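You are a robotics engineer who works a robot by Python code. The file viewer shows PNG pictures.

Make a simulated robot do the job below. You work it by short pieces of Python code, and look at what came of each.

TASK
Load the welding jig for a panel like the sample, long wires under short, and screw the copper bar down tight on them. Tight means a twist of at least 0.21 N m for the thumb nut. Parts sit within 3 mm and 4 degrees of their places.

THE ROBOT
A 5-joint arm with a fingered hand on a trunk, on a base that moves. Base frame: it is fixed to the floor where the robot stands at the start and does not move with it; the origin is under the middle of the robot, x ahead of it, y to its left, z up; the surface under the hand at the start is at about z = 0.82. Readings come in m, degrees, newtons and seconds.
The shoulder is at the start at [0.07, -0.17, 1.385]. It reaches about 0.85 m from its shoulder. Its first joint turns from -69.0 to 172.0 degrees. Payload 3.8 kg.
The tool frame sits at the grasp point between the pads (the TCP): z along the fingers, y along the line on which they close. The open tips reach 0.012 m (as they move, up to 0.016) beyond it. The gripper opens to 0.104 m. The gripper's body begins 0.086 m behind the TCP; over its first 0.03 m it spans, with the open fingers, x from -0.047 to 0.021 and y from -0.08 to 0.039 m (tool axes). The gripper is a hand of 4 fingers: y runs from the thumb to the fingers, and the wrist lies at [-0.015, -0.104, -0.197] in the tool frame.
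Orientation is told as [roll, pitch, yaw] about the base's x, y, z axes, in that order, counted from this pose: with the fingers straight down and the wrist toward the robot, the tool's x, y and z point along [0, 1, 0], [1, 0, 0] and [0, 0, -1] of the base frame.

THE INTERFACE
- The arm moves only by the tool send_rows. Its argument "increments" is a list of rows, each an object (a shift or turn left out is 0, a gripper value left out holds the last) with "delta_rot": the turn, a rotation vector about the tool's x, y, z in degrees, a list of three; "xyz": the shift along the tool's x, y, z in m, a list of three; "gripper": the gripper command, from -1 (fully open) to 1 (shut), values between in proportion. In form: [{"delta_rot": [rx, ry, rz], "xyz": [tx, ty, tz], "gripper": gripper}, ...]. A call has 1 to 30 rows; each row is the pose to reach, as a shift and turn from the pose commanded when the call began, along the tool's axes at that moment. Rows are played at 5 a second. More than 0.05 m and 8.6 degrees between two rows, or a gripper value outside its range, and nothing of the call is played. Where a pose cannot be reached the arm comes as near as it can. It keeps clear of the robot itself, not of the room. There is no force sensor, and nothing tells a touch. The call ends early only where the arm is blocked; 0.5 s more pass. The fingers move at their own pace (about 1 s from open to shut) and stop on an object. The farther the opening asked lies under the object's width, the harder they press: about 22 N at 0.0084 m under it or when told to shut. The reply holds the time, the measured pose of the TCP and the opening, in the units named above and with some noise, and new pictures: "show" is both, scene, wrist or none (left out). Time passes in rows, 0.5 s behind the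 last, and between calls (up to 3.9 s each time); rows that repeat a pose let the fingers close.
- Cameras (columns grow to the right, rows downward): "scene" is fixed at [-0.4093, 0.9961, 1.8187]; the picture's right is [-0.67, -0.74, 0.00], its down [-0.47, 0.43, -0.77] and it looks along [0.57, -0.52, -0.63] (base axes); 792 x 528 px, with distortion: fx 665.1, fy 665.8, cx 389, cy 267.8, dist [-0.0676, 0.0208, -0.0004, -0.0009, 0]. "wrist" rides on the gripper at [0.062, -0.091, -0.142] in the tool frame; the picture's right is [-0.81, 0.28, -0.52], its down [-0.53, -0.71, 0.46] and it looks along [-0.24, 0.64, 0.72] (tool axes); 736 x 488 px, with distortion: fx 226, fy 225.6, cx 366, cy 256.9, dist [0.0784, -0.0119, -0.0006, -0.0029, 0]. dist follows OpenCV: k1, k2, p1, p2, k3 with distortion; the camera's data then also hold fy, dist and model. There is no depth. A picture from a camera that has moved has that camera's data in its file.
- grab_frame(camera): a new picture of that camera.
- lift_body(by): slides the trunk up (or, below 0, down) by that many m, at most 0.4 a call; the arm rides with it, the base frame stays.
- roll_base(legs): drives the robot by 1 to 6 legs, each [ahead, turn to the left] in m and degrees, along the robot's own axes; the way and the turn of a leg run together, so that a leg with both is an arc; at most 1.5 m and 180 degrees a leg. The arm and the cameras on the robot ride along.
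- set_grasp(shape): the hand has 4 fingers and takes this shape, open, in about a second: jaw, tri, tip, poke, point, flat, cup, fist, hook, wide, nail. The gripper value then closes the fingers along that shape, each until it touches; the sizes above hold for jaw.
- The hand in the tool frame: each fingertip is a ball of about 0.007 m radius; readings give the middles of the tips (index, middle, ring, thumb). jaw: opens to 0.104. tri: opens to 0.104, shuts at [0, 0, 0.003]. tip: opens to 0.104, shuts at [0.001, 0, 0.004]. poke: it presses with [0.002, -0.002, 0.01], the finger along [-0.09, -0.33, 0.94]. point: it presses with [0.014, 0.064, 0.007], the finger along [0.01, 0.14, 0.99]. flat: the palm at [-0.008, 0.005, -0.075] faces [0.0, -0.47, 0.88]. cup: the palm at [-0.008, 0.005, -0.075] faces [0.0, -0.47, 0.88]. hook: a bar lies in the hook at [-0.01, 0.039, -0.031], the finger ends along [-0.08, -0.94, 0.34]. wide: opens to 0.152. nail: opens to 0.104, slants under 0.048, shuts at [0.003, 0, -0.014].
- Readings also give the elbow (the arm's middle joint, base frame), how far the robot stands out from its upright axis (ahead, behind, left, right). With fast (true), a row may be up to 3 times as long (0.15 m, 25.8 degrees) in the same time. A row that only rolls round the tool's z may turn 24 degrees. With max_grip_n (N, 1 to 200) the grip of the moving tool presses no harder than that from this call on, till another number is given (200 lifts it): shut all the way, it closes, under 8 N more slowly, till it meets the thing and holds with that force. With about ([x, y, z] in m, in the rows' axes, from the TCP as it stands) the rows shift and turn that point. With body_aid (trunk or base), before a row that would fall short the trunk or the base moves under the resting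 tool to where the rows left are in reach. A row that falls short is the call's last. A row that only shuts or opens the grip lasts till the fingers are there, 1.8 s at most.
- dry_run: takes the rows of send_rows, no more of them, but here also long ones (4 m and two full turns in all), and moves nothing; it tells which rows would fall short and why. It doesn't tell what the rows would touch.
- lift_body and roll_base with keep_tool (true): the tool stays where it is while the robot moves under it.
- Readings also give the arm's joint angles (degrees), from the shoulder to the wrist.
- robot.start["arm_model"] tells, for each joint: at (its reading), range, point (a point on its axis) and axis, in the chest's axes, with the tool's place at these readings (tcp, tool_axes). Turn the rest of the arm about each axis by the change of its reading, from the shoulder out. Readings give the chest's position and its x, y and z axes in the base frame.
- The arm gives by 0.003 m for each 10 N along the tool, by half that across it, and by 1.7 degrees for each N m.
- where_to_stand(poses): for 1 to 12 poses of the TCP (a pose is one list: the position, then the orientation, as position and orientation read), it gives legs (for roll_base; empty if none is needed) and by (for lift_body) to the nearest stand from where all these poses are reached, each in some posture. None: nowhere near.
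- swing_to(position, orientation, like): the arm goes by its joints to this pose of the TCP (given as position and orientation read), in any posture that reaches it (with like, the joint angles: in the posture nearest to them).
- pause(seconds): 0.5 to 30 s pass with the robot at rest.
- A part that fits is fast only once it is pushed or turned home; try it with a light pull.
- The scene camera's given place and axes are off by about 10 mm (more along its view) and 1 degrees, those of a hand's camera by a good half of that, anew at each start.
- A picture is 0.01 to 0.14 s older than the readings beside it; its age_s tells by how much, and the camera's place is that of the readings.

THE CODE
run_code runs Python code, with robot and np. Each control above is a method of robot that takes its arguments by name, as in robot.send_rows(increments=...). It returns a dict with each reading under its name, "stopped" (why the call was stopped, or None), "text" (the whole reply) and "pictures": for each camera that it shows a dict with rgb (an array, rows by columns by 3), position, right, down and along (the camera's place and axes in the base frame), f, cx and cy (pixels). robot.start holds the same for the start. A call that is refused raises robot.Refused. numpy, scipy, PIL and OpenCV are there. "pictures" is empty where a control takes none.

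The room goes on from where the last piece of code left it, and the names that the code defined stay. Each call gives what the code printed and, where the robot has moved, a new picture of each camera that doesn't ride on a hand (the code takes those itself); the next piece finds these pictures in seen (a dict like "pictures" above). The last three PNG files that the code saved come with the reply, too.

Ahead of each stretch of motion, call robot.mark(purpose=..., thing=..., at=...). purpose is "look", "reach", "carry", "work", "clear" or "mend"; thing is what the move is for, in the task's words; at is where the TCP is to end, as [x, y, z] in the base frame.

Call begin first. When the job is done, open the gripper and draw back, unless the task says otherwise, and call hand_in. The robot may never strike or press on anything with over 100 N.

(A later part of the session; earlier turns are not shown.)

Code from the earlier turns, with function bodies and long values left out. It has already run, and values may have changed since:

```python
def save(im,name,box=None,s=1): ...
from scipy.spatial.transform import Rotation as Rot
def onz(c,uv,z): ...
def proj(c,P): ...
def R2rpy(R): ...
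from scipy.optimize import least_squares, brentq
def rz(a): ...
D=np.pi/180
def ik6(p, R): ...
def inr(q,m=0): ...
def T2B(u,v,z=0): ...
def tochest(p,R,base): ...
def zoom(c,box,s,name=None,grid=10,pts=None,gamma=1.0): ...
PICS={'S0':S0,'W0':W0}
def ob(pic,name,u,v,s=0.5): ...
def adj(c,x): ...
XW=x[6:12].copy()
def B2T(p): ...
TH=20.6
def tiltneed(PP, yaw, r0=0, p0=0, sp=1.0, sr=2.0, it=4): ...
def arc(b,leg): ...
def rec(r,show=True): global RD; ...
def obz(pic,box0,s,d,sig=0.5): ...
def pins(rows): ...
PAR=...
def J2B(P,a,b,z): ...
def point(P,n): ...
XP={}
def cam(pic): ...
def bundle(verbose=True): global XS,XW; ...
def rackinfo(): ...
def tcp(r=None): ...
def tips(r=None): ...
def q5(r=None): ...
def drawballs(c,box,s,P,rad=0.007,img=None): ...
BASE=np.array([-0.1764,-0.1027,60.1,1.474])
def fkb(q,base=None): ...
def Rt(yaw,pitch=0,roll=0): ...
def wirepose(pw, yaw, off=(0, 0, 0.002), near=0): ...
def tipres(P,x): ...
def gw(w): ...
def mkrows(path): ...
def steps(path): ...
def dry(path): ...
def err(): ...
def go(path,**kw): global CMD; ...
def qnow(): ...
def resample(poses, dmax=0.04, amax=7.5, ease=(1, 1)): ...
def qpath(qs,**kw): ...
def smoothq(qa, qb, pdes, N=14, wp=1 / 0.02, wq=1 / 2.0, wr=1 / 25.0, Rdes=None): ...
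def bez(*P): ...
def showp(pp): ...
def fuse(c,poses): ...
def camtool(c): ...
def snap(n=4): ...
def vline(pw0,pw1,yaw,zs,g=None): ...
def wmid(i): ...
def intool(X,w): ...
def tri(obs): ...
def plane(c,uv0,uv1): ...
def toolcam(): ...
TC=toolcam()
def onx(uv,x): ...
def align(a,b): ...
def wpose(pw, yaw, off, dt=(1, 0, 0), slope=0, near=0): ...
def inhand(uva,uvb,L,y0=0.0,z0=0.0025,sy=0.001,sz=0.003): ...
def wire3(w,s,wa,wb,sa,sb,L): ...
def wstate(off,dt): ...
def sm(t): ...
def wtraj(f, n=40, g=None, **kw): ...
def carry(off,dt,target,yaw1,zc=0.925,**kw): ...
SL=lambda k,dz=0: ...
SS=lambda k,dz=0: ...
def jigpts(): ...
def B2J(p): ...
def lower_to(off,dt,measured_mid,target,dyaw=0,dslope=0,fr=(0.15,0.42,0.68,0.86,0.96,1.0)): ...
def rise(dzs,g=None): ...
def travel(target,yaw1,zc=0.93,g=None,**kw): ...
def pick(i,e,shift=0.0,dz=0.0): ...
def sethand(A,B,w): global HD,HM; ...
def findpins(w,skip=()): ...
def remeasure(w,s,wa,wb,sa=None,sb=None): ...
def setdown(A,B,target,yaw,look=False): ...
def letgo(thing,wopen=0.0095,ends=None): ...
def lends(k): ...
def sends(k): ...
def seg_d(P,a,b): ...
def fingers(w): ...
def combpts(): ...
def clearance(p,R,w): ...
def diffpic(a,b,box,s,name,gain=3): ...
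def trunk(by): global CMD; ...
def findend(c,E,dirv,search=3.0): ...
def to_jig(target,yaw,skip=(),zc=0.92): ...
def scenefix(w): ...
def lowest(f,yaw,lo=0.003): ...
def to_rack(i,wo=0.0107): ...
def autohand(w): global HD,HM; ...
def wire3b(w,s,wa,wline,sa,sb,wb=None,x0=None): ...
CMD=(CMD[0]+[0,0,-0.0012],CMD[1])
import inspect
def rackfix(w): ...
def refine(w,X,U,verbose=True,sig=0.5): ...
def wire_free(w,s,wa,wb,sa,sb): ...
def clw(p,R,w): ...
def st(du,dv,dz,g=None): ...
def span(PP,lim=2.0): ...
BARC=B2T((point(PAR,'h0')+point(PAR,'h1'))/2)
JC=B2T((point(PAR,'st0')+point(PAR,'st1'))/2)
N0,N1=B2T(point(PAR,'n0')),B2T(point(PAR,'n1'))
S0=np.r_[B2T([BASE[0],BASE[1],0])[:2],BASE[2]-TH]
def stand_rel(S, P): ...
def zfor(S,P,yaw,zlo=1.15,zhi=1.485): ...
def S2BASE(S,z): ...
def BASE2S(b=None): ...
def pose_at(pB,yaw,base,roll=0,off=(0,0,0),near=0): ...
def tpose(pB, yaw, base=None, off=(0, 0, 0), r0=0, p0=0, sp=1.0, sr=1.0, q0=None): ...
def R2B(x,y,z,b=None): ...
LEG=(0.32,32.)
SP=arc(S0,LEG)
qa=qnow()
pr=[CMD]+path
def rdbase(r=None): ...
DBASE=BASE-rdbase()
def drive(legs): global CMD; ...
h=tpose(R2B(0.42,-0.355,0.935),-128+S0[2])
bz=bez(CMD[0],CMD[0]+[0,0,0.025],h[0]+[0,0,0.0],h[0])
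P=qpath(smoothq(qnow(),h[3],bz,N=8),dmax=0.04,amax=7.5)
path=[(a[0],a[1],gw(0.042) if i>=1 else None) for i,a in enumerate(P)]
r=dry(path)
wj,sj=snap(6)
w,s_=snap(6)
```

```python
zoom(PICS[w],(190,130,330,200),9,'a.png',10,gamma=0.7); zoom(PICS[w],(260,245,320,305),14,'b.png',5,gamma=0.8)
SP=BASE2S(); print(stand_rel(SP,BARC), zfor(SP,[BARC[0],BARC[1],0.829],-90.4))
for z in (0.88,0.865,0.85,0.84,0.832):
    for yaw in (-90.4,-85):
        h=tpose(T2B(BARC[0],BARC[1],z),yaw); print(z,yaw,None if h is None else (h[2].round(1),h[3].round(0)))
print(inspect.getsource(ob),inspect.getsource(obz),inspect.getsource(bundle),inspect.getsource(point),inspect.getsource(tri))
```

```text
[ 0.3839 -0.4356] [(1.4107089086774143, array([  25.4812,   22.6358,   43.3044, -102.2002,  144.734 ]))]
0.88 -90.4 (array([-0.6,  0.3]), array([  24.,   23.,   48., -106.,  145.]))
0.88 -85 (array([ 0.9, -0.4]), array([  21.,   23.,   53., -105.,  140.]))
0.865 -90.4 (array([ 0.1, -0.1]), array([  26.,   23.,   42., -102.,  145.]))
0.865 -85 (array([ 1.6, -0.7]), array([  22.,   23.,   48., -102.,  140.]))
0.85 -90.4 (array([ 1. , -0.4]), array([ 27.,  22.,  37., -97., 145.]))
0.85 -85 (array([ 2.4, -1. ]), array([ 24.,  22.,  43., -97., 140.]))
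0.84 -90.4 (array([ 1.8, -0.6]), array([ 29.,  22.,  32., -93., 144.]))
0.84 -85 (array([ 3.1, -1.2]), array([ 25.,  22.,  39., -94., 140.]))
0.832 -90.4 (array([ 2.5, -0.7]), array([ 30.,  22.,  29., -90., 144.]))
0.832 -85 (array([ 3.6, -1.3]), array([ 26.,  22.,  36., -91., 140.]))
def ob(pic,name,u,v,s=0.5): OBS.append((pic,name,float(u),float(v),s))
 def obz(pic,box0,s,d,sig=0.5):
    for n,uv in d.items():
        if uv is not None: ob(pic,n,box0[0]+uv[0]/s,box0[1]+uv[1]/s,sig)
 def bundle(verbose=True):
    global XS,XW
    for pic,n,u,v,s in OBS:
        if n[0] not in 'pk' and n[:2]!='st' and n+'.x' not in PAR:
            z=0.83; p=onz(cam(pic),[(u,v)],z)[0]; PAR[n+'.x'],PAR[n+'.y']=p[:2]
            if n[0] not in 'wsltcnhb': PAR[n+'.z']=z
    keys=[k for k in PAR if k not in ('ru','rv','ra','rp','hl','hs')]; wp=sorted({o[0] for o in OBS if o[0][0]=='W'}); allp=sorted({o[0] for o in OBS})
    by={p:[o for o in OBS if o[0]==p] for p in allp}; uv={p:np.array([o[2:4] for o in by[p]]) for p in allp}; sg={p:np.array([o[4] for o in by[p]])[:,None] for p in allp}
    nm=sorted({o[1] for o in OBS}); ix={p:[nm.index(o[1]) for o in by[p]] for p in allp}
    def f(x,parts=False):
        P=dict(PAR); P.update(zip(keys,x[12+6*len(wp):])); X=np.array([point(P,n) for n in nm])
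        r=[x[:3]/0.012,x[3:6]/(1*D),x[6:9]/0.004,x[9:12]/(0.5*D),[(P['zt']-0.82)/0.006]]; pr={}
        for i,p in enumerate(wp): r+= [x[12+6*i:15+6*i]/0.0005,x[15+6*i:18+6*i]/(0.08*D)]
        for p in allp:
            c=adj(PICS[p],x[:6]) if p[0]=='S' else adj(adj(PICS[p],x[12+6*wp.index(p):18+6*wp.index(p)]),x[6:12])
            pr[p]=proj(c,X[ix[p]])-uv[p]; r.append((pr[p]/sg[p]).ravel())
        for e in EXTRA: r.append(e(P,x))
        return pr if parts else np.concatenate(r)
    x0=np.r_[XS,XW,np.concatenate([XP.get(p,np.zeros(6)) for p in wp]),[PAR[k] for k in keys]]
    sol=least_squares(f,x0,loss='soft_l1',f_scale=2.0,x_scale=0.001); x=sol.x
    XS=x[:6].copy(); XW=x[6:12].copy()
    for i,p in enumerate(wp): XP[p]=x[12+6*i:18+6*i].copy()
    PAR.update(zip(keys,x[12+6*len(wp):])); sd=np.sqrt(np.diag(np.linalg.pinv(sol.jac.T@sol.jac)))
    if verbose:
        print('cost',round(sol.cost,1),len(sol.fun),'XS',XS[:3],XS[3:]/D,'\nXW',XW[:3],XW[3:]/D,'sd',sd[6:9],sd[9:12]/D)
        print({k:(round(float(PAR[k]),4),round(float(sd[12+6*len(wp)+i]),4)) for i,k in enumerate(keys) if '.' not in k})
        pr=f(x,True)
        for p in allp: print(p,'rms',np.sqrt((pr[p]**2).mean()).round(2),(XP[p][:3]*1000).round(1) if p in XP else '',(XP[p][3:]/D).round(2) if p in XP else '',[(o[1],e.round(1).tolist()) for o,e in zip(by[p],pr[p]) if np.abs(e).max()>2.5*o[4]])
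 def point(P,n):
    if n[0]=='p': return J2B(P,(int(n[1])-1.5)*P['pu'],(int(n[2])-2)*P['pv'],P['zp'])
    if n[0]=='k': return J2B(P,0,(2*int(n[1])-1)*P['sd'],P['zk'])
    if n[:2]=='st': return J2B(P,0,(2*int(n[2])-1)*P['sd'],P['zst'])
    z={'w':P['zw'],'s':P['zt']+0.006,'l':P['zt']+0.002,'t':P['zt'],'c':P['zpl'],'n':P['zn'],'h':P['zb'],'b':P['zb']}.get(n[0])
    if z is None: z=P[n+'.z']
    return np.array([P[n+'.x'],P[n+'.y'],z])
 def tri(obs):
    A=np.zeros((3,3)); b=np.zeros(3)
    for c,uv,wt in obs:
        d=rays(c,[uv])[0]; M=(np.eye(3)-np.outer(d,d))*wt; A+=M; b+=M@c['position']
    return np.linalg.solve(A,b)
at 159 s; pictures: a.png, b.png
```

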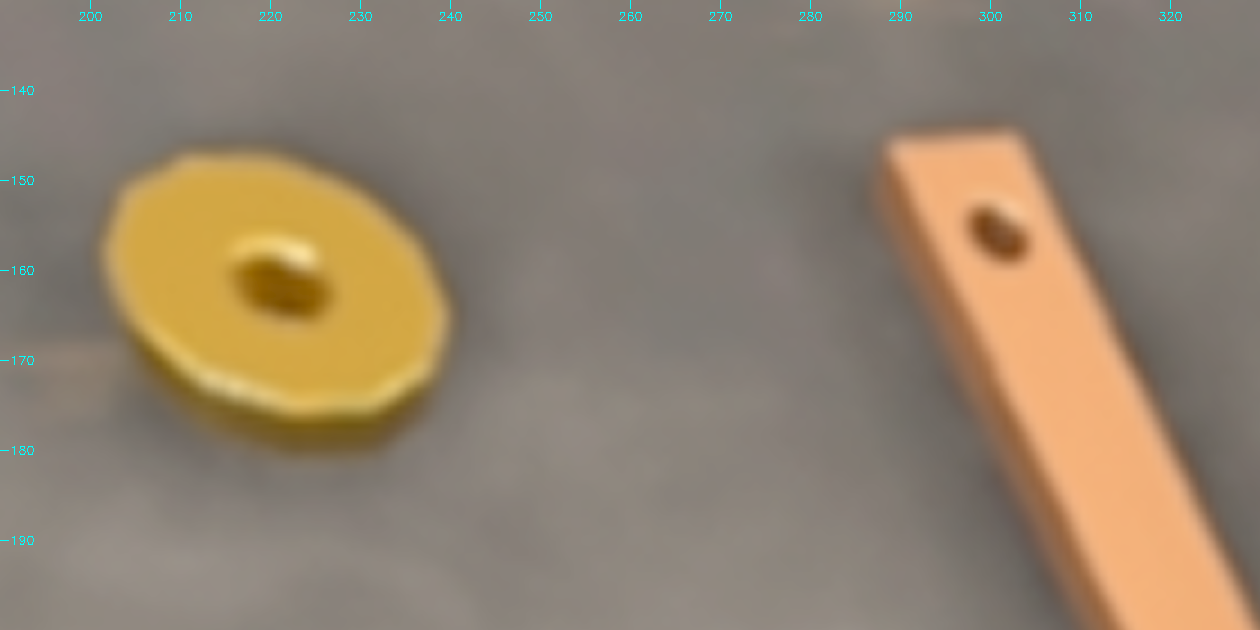

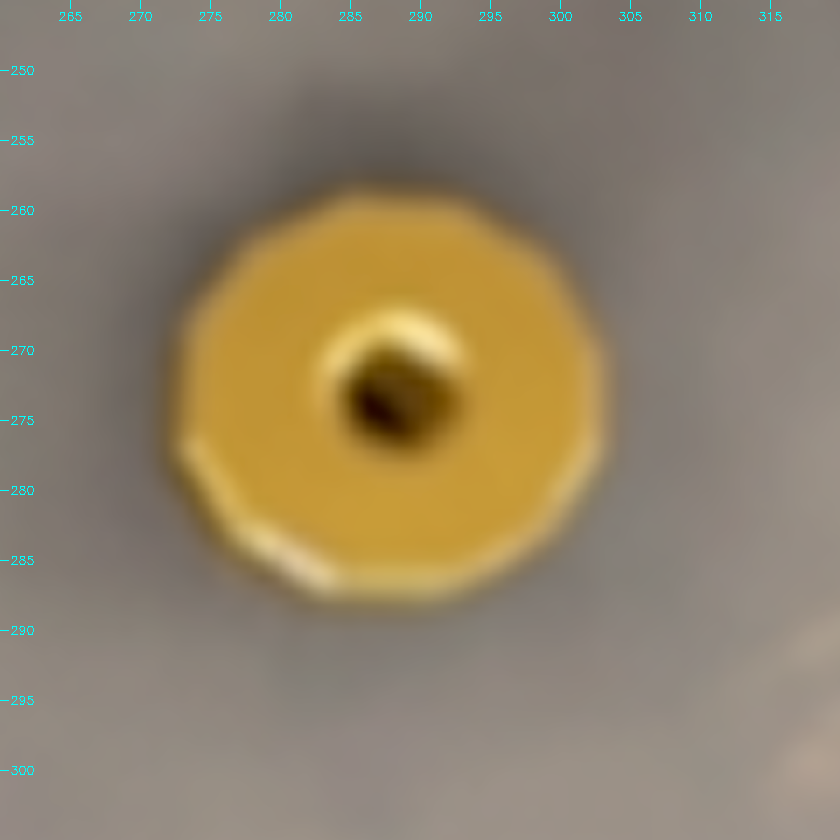

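```python
def tpath(f,n=40,g=None,base=None,**kw):
    # f(s)->dict for tpose; dense solve, then rows
    P=[]
    for t in np.linspace(0,1,n+1):
        s=tpose(base=base,**f(t))
        if s is None: raise ValueError(f'no pose at {t}')
        P.append(s)
    out=[]
    for i in resample(P,**kw):
        s=tpose(base=base,**f(i/n)); out.append((s[0],s[1],g(i/n) if callable(g) else g))
    return out
def ypr(R=None):
    a=R2rpy(rz(-TH*D)@(CMD[1] if R is None else R)); return a[2],a[1],a[0]
def resync(n=1):
    # take the stand from the last readings
    global CMD
    pc,Rc=tochest(*CMD,BASE); ax=np.array(RD['chest axes']); c=np.array(RD['chest position']); h=np.degrees(np.arctan2(ax[0,1],ax[0,0]))
    BASE[:2]=c[:2]+rz(h*D)[:2,:2]@DBASE[:2]; BASE[2]=h+DBASE[2]
    Rb=rz(BASE[2]*D); CMD=(Rb@pc+BASE[[0,1,3]],Rb@Rc); e=err(); print('  stand',BASE2S().round(4),'off (mm)',e[0].round(1),'deg',e[1].round(2))
trunk(-0.039); resync()
y0,p0,r0=ypr(); pa=CMD[0].copy(); pb=T2B(BARC[0],BARC[1],0.858); bz=bez(pa,pa+(pb-pa)*[0.4,0.4,0.1],pb+[0,0,0.02],pb)
path=tpath(lambda t:dict(pB=bz(t),yaw=y0+(-90.4-y0)*t**1.3,p0=p0*(1-t),r0=r0*(1-t)),dmax=0.035,amax=7)
for a in path: print(B2T(a[0]).round(3),np.round(ypr(a[1]),1))
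r=dry(path)
```

```text
stopped: None | t 160.0 pos [0.2525, 0.627, 0.8971] ori [-3.7, 12.3, -36.9] w 0.0379 q [13.1, 20.0, 0.0, 82.8, 0.0, -112.4, 118.7] base [-0.0984, 0.1998, 91.0] chest [-0.0959, 0.201, 1.4128]
  off (mm) [1.5 2.  1.1] deg [-0.22  0.03  0.23]
  stand [-0.0195  0.2213 70.3115] off (mm) [0.3 1.1 1.1] deg [-0.22  0.03  0.23]
[0.465 0.488 0.894] [-59.7  11.   -3.1]
[0.479 0.474 0.89 ] [-64.1   8.6  -2.4]
[0.495 0.459 0.884] [-70.2   5.7  -1.5]
[0.507 0.447 0.877] [-76.4   3.2  -0.7]
[0.515 0.439 0.868] [-82.9   0.9   0.1]
[0.518 0.436 0.862] [-87.8  -0.6   0.5]
[0.519 0.436 0.858] [-90.4  -1.4   0.8]
7 rows, max step [0.0227 6.8742] every row is in reach
at 160 s; pictures: scene
```

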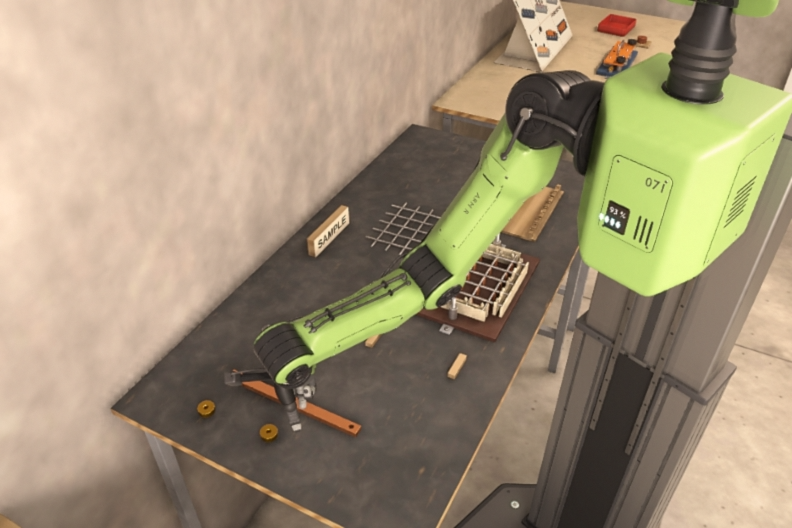

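```python
w65,s65=snap(6)
go(path); w,s_=snap(8)
NB=('h0','h1','n0','n1','b00','b01','b10','b11')
zoom(PICS[w],(130,150,530,450),3.3,'a.png',20,proj(cam(w),[point(PAR,n) for n in NB])); zoom(PICS[s_],(185,340,375,450),7,'b.png',10)
print(dict(zip(NB,proj(cam(w),[point(PAR,n) for n in NB]).round(1).tolist())))
```

```text
pictures 65
stopped: None | t 161.9 pos [0.3338, 0.5908, 0.8583] ori [0.6, -1.3, -69.4] w 0.0379 q [23.1, 23.5, 0.0, 52.2, 0.0, -109.6, 144.6] base [-0.0984, 0.1998, 91.0] chest [-0.0957, 0.2013, 1.4129]
  off (mm) [1.6 0.7 0.3] deg [0.01 0.19 0.4 ] tips [[0.0079, 0.0283, 0.0043], [-0.0076, 0.0277, 0.0039], [-0.0253, -0.0074, -0.0564], [0.0, -0.0277, 0.0026]]
   ["joints allow a turn about the tool's z of: [0.0, 0.0]"]
pictures 66
{'h0': [461.1, 375.5], 'h1': [207.7, 229.7], 'n0': [327.8, 431.8], 'n1': [44.7, 359.5], 'b00': [471.3, 370.6], 'b01': [472.6, 393.5], 'b10': [197.8, 209.4], 'b11': [171.8, 225.9]}
at 162 s; pictures: scene, a.png, b.png
```

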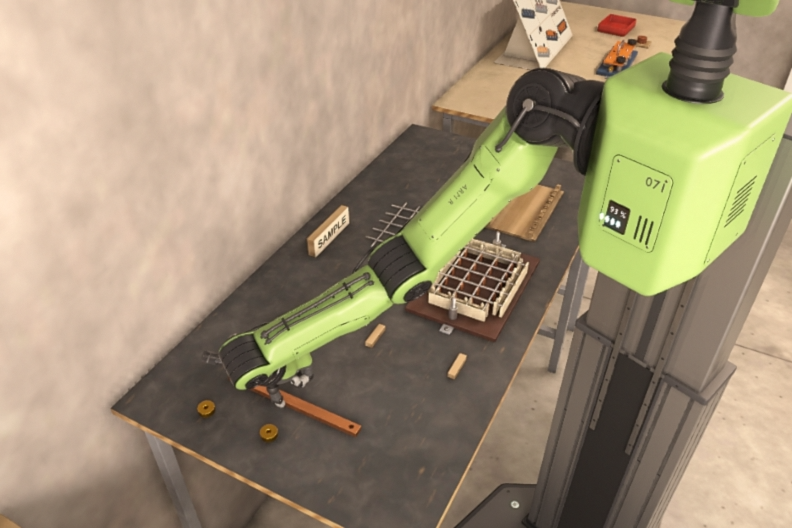

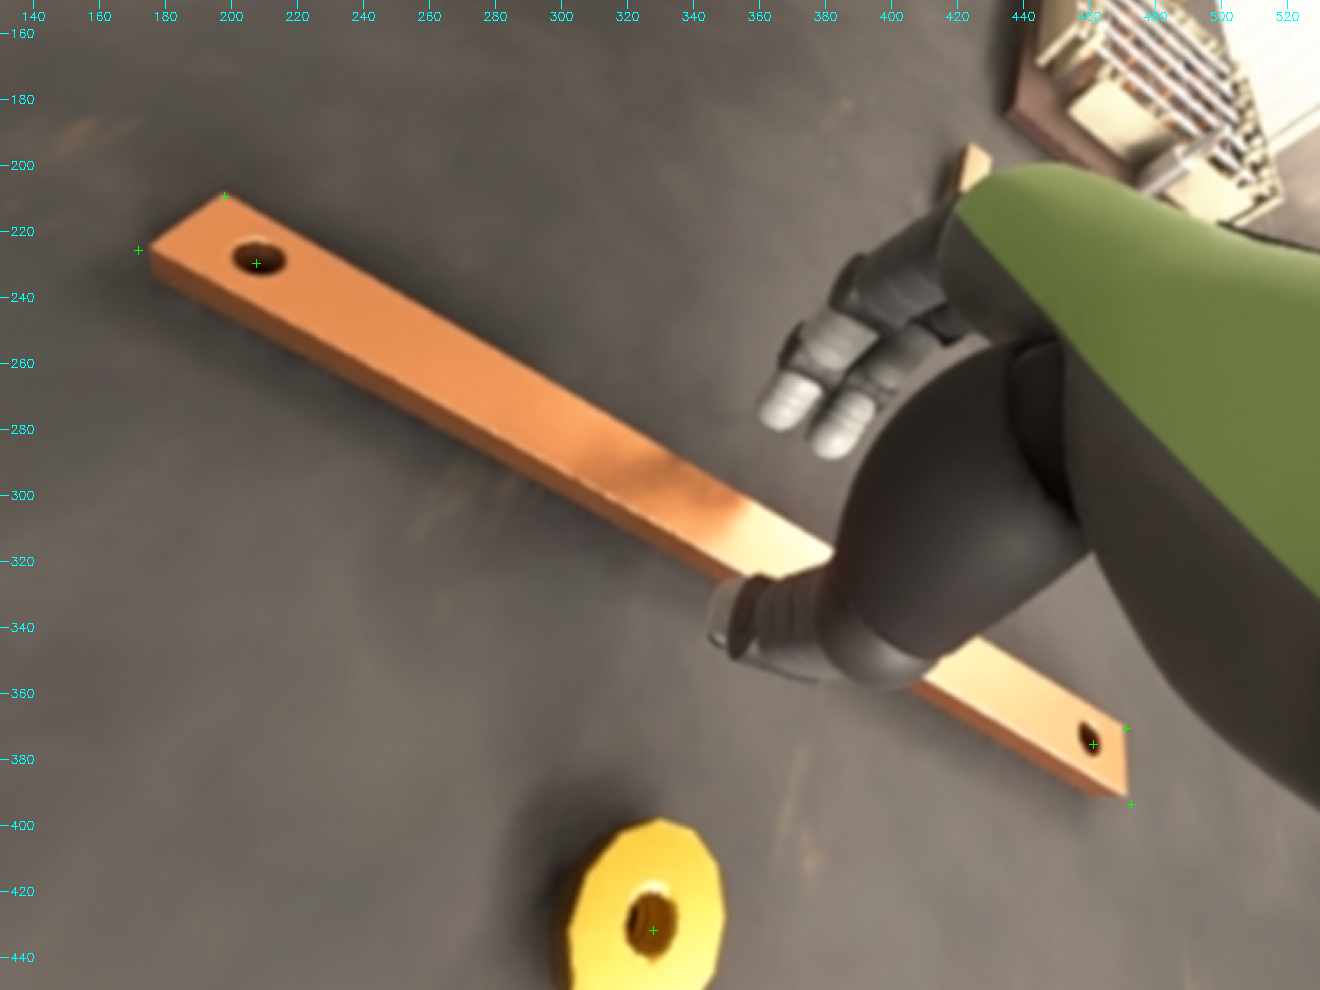

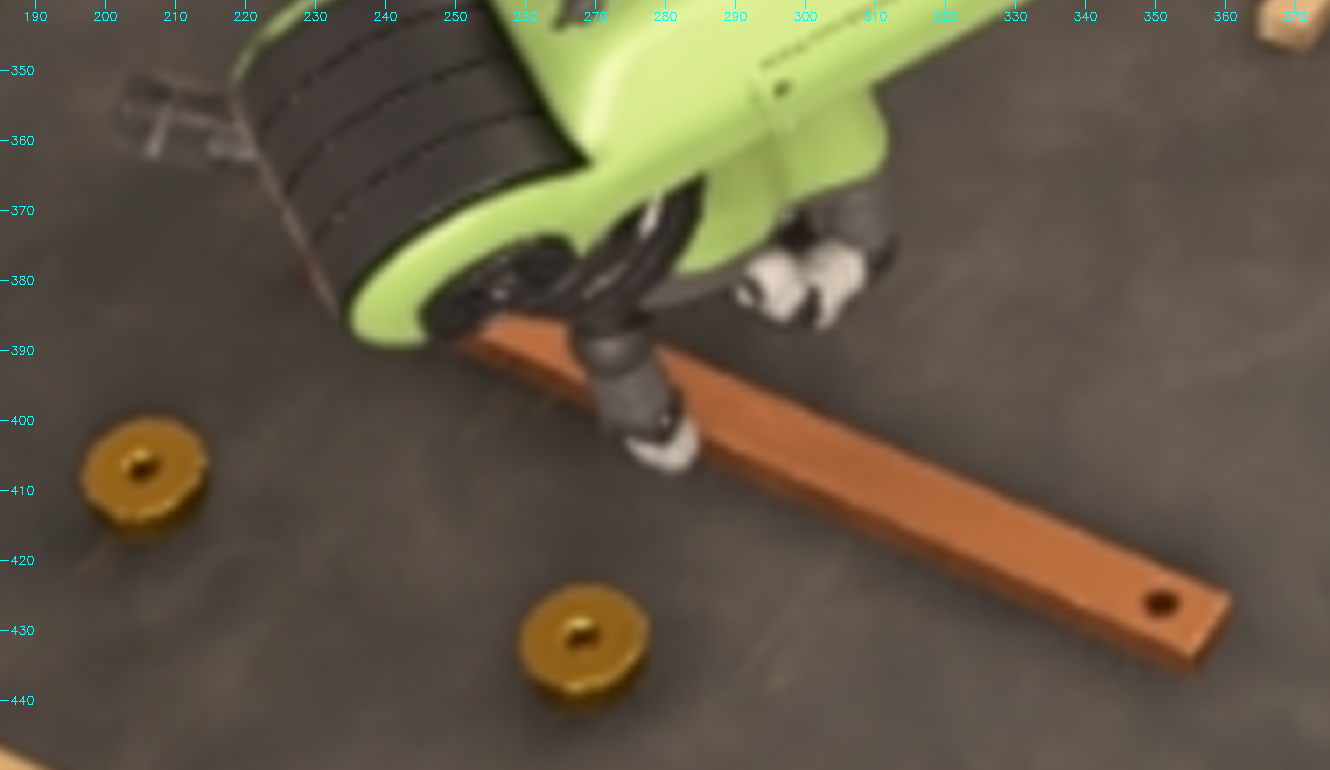

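```python
zoom(PICS[w],(165,198,235,248),16,'a.png',5); zoom(PICS[w],(440,355,485,400),20,'b.png',5); zoom(PICS[w],(280,385,370,475),11,'c.png',5)
```

```text
at 162 s; pictures: a.png, b.png, c.png
```

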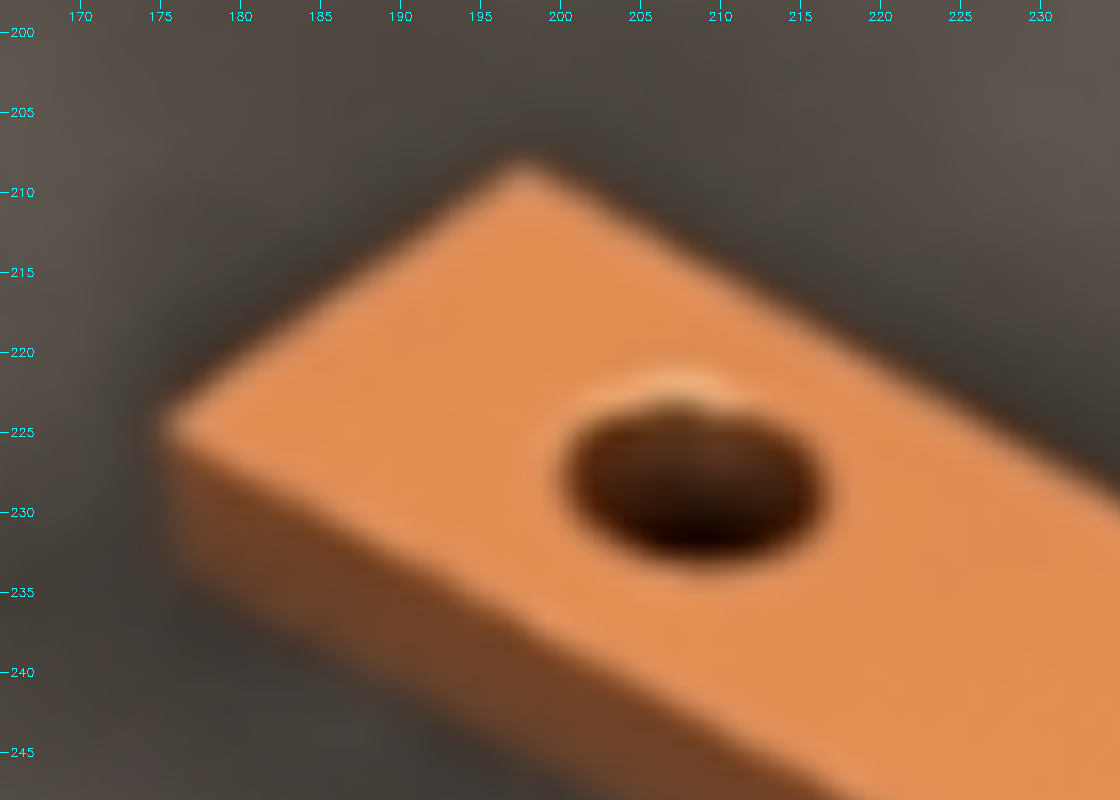

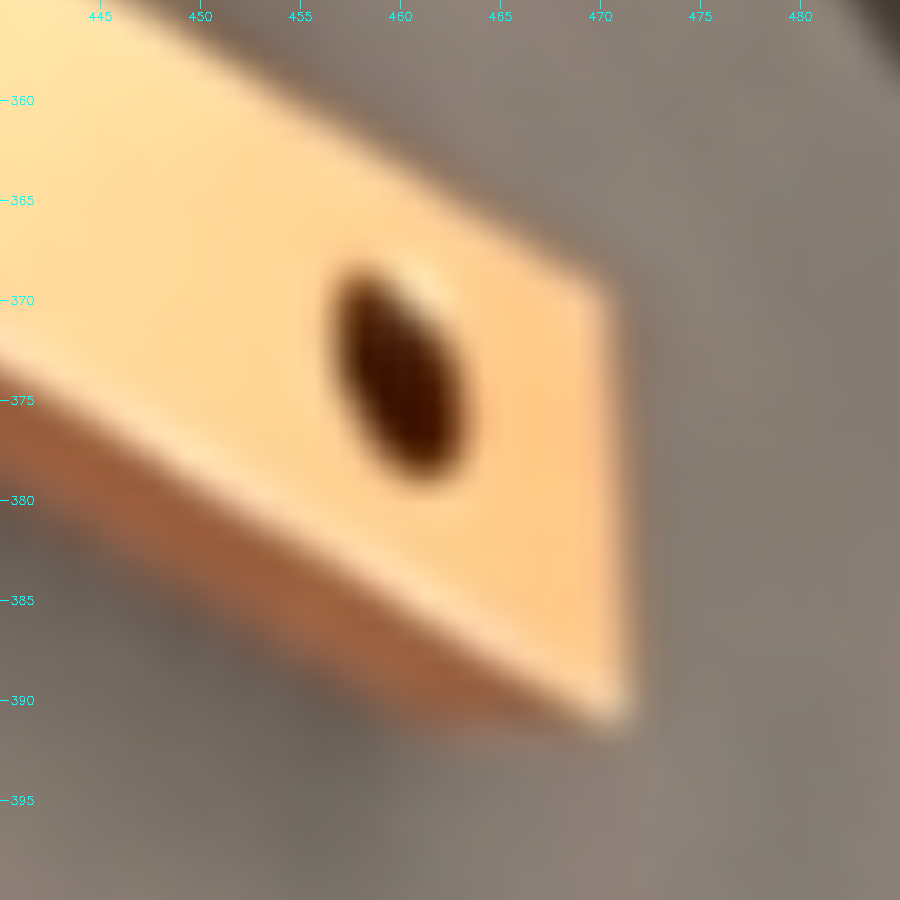

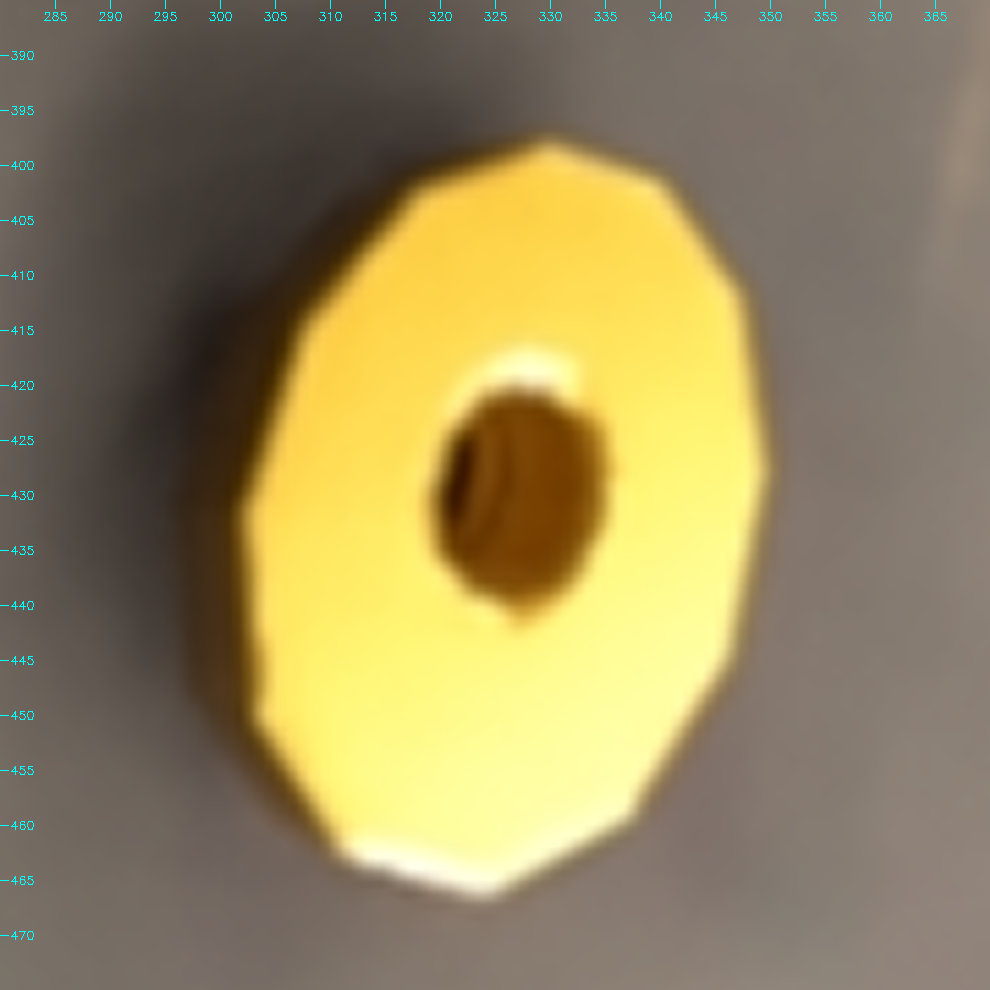

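```python
def barpts(L,W,T,H=0.2602):
    # bar frame: x along, z up, origin in the middle of the top face
    return dict(h0=[-H/2,0,0],h1=[H/2,0,0],b00=[-L/2,-W/2,0],b01=[-L/2,W/2,0],b10=[L/2,-W/2,0],b11=[L/2,W/2,0],u00=[-L/2,-W/2,-T],u01=[-L/2,W/2,-T],u10=[L/2,-W/2,-T],u11=[L/2,W/2,-T])
OB={'W66':dict(b10=(197.7,207.6),b11=(174.8,224.6),u11=(176,233.7),h1=(208.4,227.6),b00=(470.8,369.2),b01=(471.8,391.8),u01=(461.3,391.8),h0=(460.2,373.5),n0=(327.4,429.6)),
    'W64':dict(b11=(288.3,145.6),b10=(303.4,144.4),h1=(301.1,155.7),n0=(288.0,272.8),n1=(220.9,161.2)),
    'S62':dict(b11=(227.2,376.0),h1=(236.2,375.2),h0=(350.8,426.1),b00=(360.8,425.2),b01=(355.2,433.6),u01=(355.0,436.6),n0=(268.3,430.9),n1=(205.4,406.9))}
V0=[(330,397.6),(340.2,401.2),(347.6,411.6),(349.8,427.7),(346.9,444.8),(337.6,459.5),(324.2,466.9),(311,463),(303,450),(302,431.8),(307.4,414.5),(318,402.2)]
for i,v in enumerate(V0): OB['W66'][f'v{i}']=v
def model(x):
    bu,bv,ba,bz_,L,W,T,H,n0u,n0v,n1u,n1v,zn,rn,an=x[:15]
    M={k:T2B(bu,bv,bz_)+rz((ba+TH)*D)@np.array(v) for k,v in barpts(L,W,T,H).items()}
    M['n0']=T2B(n0u,n0v,zn); M['n1']=T2B(n1u,n1v,zn)
    for i in range(12): M[f'v{i}']=M['n0']+T2B(rn*np.cos((an-30*i)*D),rn*np.sin((an-30*i)*D),0)
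    return M
def f(x,parts=False):
    M=model(x); r=[x[15:18]/0.0007,x[18:21]/(0.15*D),x[21:24]/0.0007,x[24:27]/(0.15*D),[(x[7]-0.2602)/0.0005]]; pr={}
    for k,d in OB.items():
        c=cam(k) if k[0]=='S' else adj(adj(PICS[k],x[15:21] if k=='W66' else x[21:27]),XW)
        e=proj(c,[M[n] for n in d])-np.array(list(d.values())); pr[k]=dict(zip(d,e.round(1).tolist())); r.append(e.ravel()/0.4)
    return pr if parts else np.concatenate(r)
v0=B2T(onz(cam('W66'),[V0[0]],0.8387)[0])-N0; an=np.degrees(np.arctan2(v0[1],v0[0]))
x0=np.r_[BARC[0],BARC[1],-0.4,0.8325,0.292,0.0215,0.011,0.2602,N0[:2],N1[:2],0.8387,0.017,an,np.zeros(12)]
o=least_squares(f,x0,x_scale=np.r_[[0.001]*2,1,[0.001]*11,1,[0.001]*12]); x=o.x; sd=np.sqrt(np.diag(np.linalg.inv(o.jac.T@o.jac)))
for n,a,b in zip('bu bv ba bz L W T H n0u n0v n1u n1v zn rn an'.split(),x,sd): print(n,round(a,4),round(b,4))
print(x[15:],f(x,True)); XP['W66']=x[15:21].copy(); XP['W64']=x[21:27].copy(); XB=x.copy()
p,R=camtool(adj(PICS['W66'],XP['W66'])); print('hand',B2T(p),ypr(R),'cmd',B2T(CMD[0]),ypr())
c=cam('W66'); print('bar hole dia',[np.linalg.norm(np.subtract(*onz(c,q,x[3]))) for q in ([(200,228),(217,228)],[(208.4,221.5),(208.4,234)])],'nut hole',[np.linalg.norm(np.subtract(*onz(c,q,x[12]))) for q in ([(319.2,430),(335.4,430)],[(327.4,419.8),(327.4,440.5)])])
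```

```text
bu 0.5192 0.0005
bv 0.4348 0.0005
ba -0.5273 0.1017
bz 0.8318 0.0007
L 0.2903 0.0006
W 0.0206 0.0003
T 0.012 0.0004
H 0.2604 0.0004
n0u 0.5126 0.0004
n0v 0.518 0.0004
n1u 0.6485 0.0008
n1v 0.5276 0.0006
zn 0.8381 0.001
rn 0.0161 0.0001
an -70.9525 0.2428
[-0.0003  0.0006  0.     -0.002  -0.0006 -0.0004 -0.0001  0.0004 -0.0001 -0.0011 -0.0012 -0.0023] {'W66': {'b10': [0.4, 0.1], 'b11': [-0.3, -0.2], 'u11': [-0.3, 0.1], 'h1': [0.2, 0.1], 'b00': [-0.2, 0.3], 'b01': [-0.2, -0.4], 'u01': [0.3, 0.0], 'h0': [0.1, 0.0], 'n0': [-0.2, -0.1], 'v0': [-0.4, 0.1], 'v1': [0.2, 0.3], 'v2': [0.2, 0.6], 'v3': [0.4, 0.0], 'v4': [-0.2, 0.1], 'v5': [-0.1, -0.2], 'v6': [0.2, -0.4], 'v7': [0.5, 0.2], 'v8': [-0.0, 0.1], 'v9': [-0.4, -0.1], 'v10': [-0.1, -0.4], 'v11': [-0.4, -0.2]}, 'W64': {'b11': [0.2, -0.0], 'b10': [-0.3, 0.1], 'h1': [-0.1, -0.1], 'n0': [0.3, 0.1], 'n1': [-0.1, 0.0]}, 'S62': {'b11': [-0.0, -0.2], 'h1': [0.3, -0.2], 'h0': [-0.1, -0.1], 'b00': [-0.1, -0.2], 'b01': [-0.3, -0.4], 'u01': [0.2, 0.7], 'n0': [-0.1, -0.0], 'n1': [0.2, -0.1]}}
hand [0.5205 0.4357 0.8579] (np.float64(-90.1188805060521), np.float64(-1.1768504658567376), np.float64(0.530090008157148)) cmd [0.5186 0.4355 0.858 ] (np.float64(-90.39999999999998), np.float64(-1.3775770253334767), np.float64(0.7685973683369358))
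bar hole dia [np.float64(0.009849768491657728), np.float64(0.011036694017450714)] nut hole [np.float64(0.010876084917234507), np.float64(0.009865039223815994)]
at 162 s; pictures: none, as the robot has not moved
```

```python
BL,BW,BT,BH=0.2903,0.0203,0.012,0.2603
G=T2B(0.5192-0.0016,0.4348-0.0002,0.8316); YB=-90.8; pa=CMD[0].copy()
path=[]
for t in (0.25,0.6,0.88,1.0):
    h=min(1,2*t); s=tpose(pa+(G-pa)*[h,h,t],-90.4+(YB+90.4)*h); path.append((s[0],s[1],None))
print(s[2],s[3]); G_t=s[2].copy()
path+=[(s[0],s[1],None),(s[0],s[1],1.0),(s[0],s[1],None)]
robot.mark(purpose='reach',thing='copper bar',at=G.tolist())
go(path,max_grip_n=200)
w,s_=snap(4); zoom(PICS[w],(130,150,530,450),3.3,'a.png',20)
```

```text
[-0.4551  0.2352] [  24.769    22.6034   45.0965 -103.7391  145.3629]
stopped: None | t 165.5 pos [0.3333, 0.5882, 0.8319] ori [0.0, -0.6, -70.1] w 0.0147 q [25.2, 22.6, 0.0, 43.9, 0.0, -103.1, 145.2] base [-0.0984, 0.1998, 91.0] chest [-0.0954, 0.2015, 1.4128]
  off (mm) [ 1.7 -0.7  0.3] deg [-0.22  0.17  0.1 ] tips [[0.0074, 0.0142, 0.0038], [-0.0074, 0.0133, 0.0039], [-0.0259, -0.0048, -0.0653], [0.0001, -0.0151, 0.0018]]
   ["joints allow a turn about the tool's z of: [0.0, 0.0]"]
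pictures 67
at 166 s; pictures: scene, a.png
```

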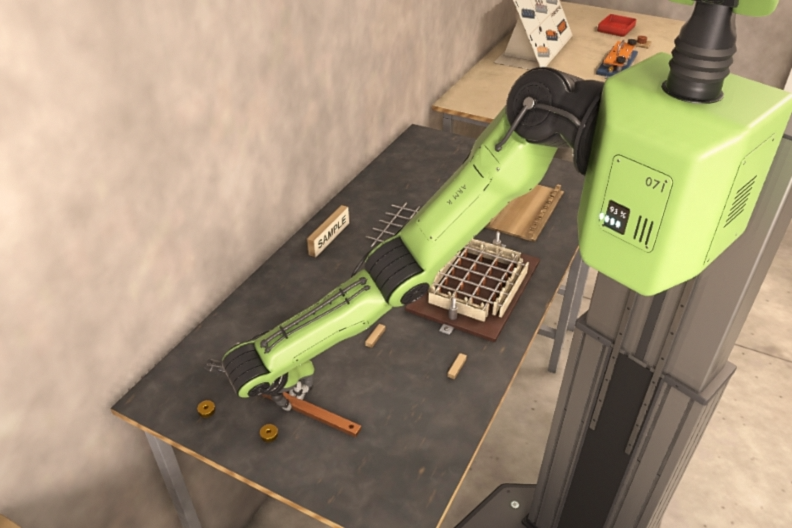

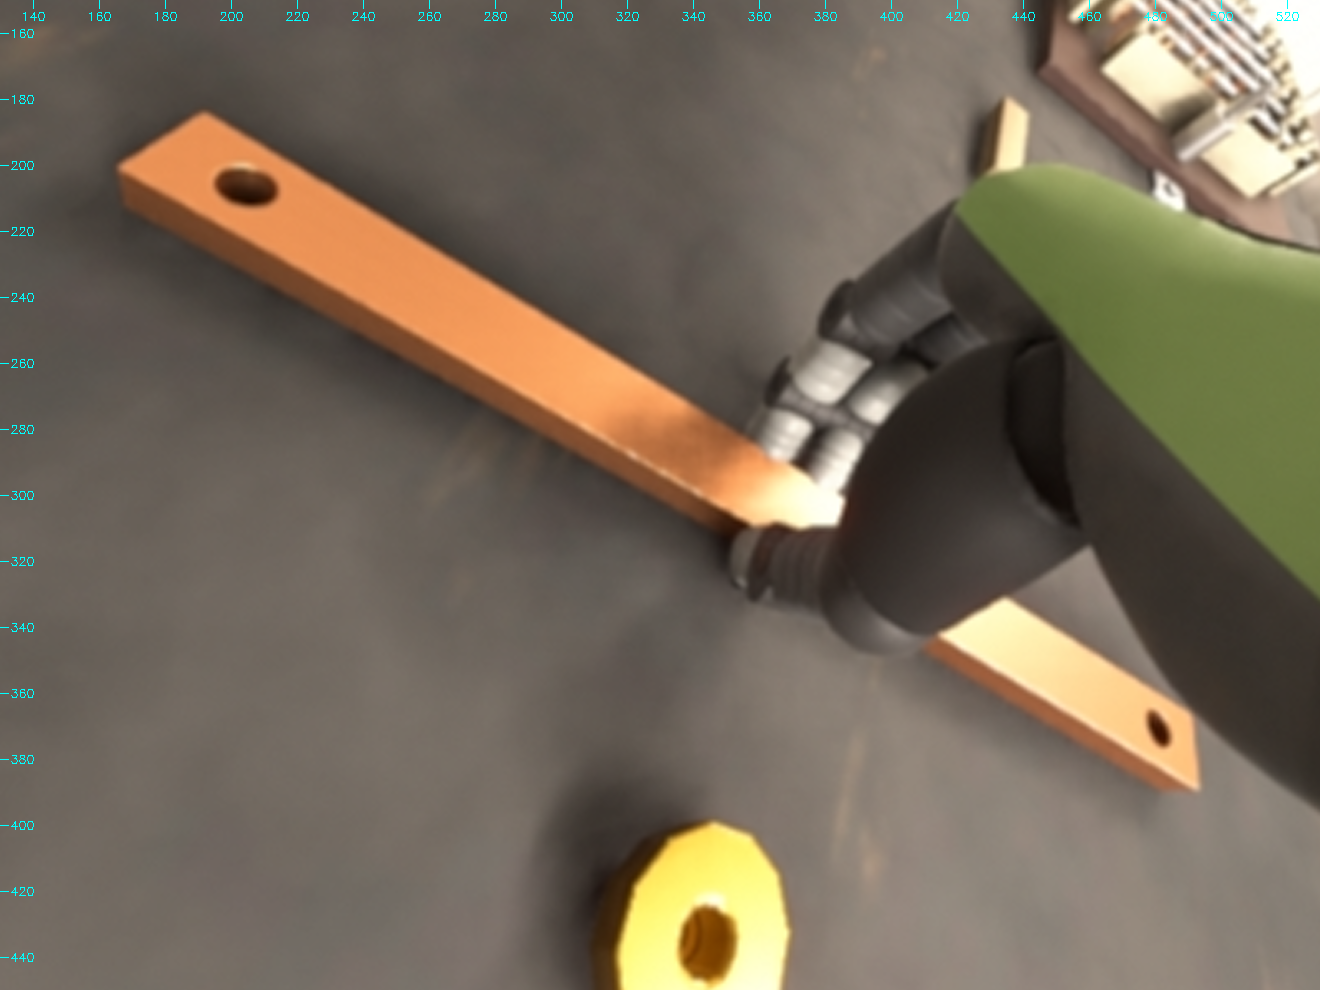

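```python
robot.mark(purpose='carry',thing='copper bar',at=T2B(JC[0],JC[1],0.871).tolist())
w67=w
path=[]
for dz in (0.003,0.009,0.017,0.025):
    s=tpose(G+[0,0,dz],YB,sr=0.3); path.append((s[0],s[1],None))
print(s[2],s[3])
go(path); w,s_=snap(6); zoom(PICS[w],(130,150,530,450),3.3,'a.png',20); zoom(PICS[s_],(185,340,375,450),7,'b.png',10)
```

```text
[-1.9554  0.0954] [  23.6982   23.3974   51.3806 -110.3303  144.8128]
stopped: None | t 166.8 pos [0.3314, 0.5896, 0.8577] ori [-0.4, -2.1, -70.0] w 0.0144 q [23.9, 23.3, 0.0, 50.7, 0.0, -110.1, 144.5] base [-0.0984, 0.1997, 91.0] chest [-0.0949, 0.2025, 1.4134]
  off (mm) [-0.2  0.7  1.1] deg [-0.3   0.42  0.18] tips [[0.0074, 0.0142, 0.0038], [-0.0074, 0.0133, 0.0039], [-0.0259, -0.0048, -0.0653], [0.0001, -0.0151, 0.0018]]
   ["joints allow a turn about the tool's z of: [0.0, 0.0]"]
pictures 68
at 167 s; pictures: scene, a.png, b.png
```

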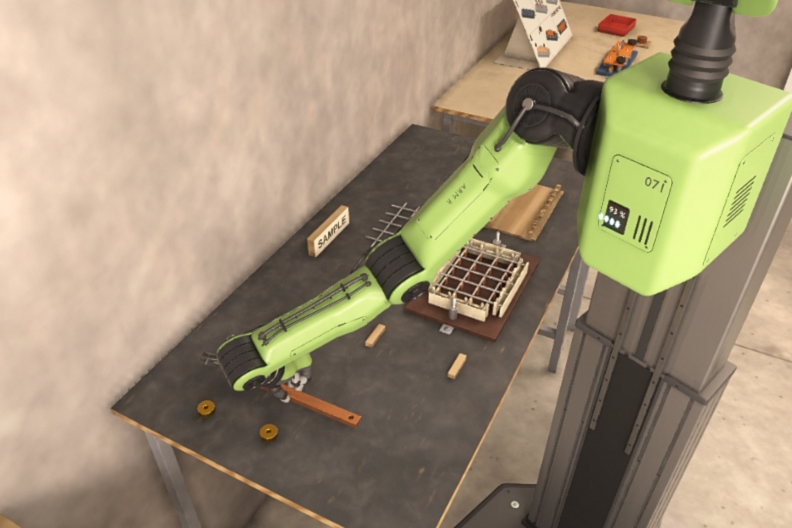

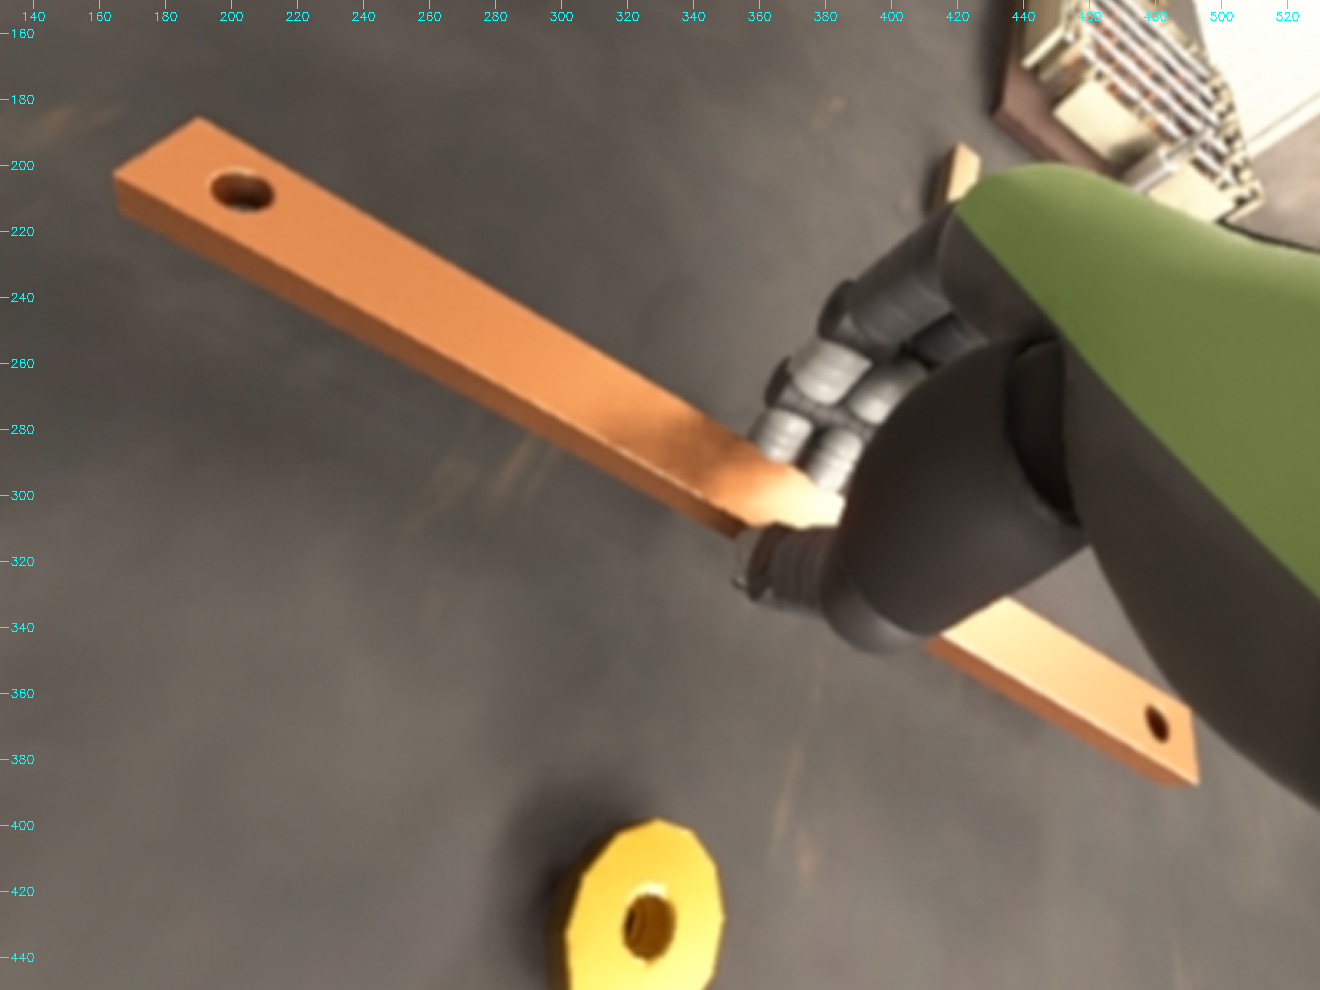

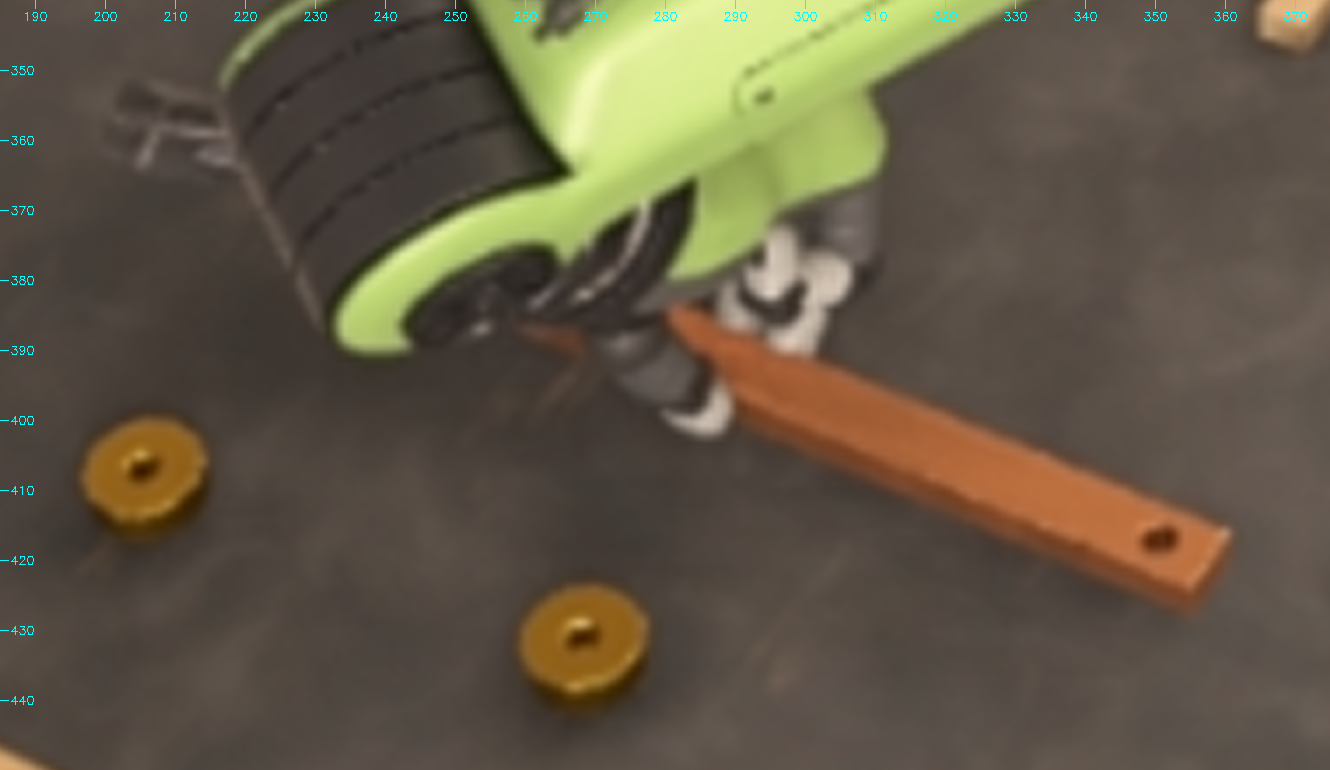

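```python
from scipy.ndimage import map_coordinates
FL=np.diag([1.,-1,-1])   # bar axes in the tool frame when square
def barT(x): return x[:3],Rot.from_rotvec(x[3:6]).as_matrix()@FL
def bar_edges():
    L,W,T=BL/2,BW/2,BT; E=[]
    def seg(a,b,n,kind): 
        a,b=np.array(a,float),np.array(b,float)
        for t in np.linspace(0,1,n): E.append((a+(b-a)*t,(b-a)/np.linalg.norm(b-a),kind))
    for x0,x1,n in ((0.03,L-0.004,22),(-L+0.01,-0.075,12)):
        seg([x0,-W,0],[x1,-W,0],n,'sil'); seg([x0,W,0],[x1,W,0],n,'crease'); seg([x0,W,-T],[x1,W,-T],n,'sil')
    seg([L,-W+0.003,0],[L,W-0.003,0],8,'sil'); seg([-L,-W+0.005,0],[-L,W-0.003,0],8,'sil')
    return E
def edgefit(img,camera,posef,x0,E,prior,search=(4,2,1.5),verbose=True):
    im=img.astype(float); ch={'sil':im[...,0]-im[...,2],'crease':im.mean(2),'lum':im.mean(2),'yel':(im[...,0]+im[...,1])/2-im[...,2]}
    P=np.array([e[0] for e in E]); Dv=np.array([e[1] for e in E]); x=np.array(x0,float)
    for s in search:
        p,R=posef(x); U=proj(camera,P@R.T+p); U2=proj(camera,(P+Dv*1e-4)@R.T+p); t=U2-U; t/=np.linalg.norm(t,axis=1,keepdims=True); n=np.c_[-t[:,1],t[:,0]]
        ks=np.arange(-s-1,s+1.01,0.1); tg=np.zeros(len(E)); wt=np.zeros(len(E))
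        for i,e in enumerate(E):
            pr=np.mean([map_coordinates(ch[e[2]],(U[i]+ks[:,None]*n[i]+o*t[i]).T[::-1],order=1,mode='nearest') for o in (-0.7,0,0.7)],0)
            g=np.abs(pr[14:]-pr[:-14]); kk=ks[7:-7]; j=g.argmax(); m=(np.abs(kk-kk[j])<0.9); gg=np.maximum(g[m]-0.6*g[j],0)
            tg[i]=(kk[m]*gg).sum()/(gg.sum()+1e-9); wt[i]=min(1,g[j]/25)*(0<j<len(g)-1)
        Q=U+tg[:,None]*n
        def f(y):
            p,R=posef(y); return np.r_[wt*((proj(camera,P@R.T+p)-Q)*n).sum(1)/0.3,prior(y)]
        o=least_squares(f,x,loss='cauchy',f_scale=1.5,x_scale=0.001); x=o.x
    if verbose: print('edge fit: n',int((wt>0.5).sum()),'median res px',np.median(np.abs(o.fun[:len(E)][wt>0.5])*0.3).round(2))
    return x,Q,wt
def bar_in_hand(w,x0,show=None):
    x,Q,wt=edgefit(PICS[w]['rgb'],TC,barT,x0,bar_edges(),lambda y:np.r_[(y[:3]-[0,0,0])/0.004,y[3:]/(4*D)])
    p,R=barT(x); print('bar in hand',(x[:3]*1000).round(2),'deg',(x[3:]/D).round(2),'holes',[((p+R@[s*BH/2,0,0])*1000).round(1) for s in (1,-1)])
    if show:
        c=[[s*BH/2+0.005*np.cos(a),0.005*np.sin(a),0] for s in (1,-1) for a in np.arange(0,6.28,0.8)]+list(barpts(BL,BW,BT).values())
        zoom(PICS[w],(150,170,510,400),3.8,show,20,proj(TC,np.array(c)@R.T+p))
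    return x
XH67=bar_in_hand(w67,np.zeros(6)); XH=bar_in_hand(w,XH67,'a.png')
SP=BASE2S(); print(SP,BASE[3])
```

```text
edge fit: n 118 median res px 0.11
bar in hand [ 1.27 -0.19  0.93] deg [-1.9  -0.66  0.14] holes [array([131.4,   0.1,   2.4]), array([-128.9,   -0.5,   -0.6])]
edge fit: n 118 median res px 0.1
bar in hand [1.42 0.08 1.63] deg [-1.25 -0.82 -0.36] holes [array([131.5,  -0.7,   3.5]), array([-128.7,    0.9,   -0.2])]
[-0.0195  0.2213 70.3115] 1.4100000000000001
at 167 s; pictures: a.png
```

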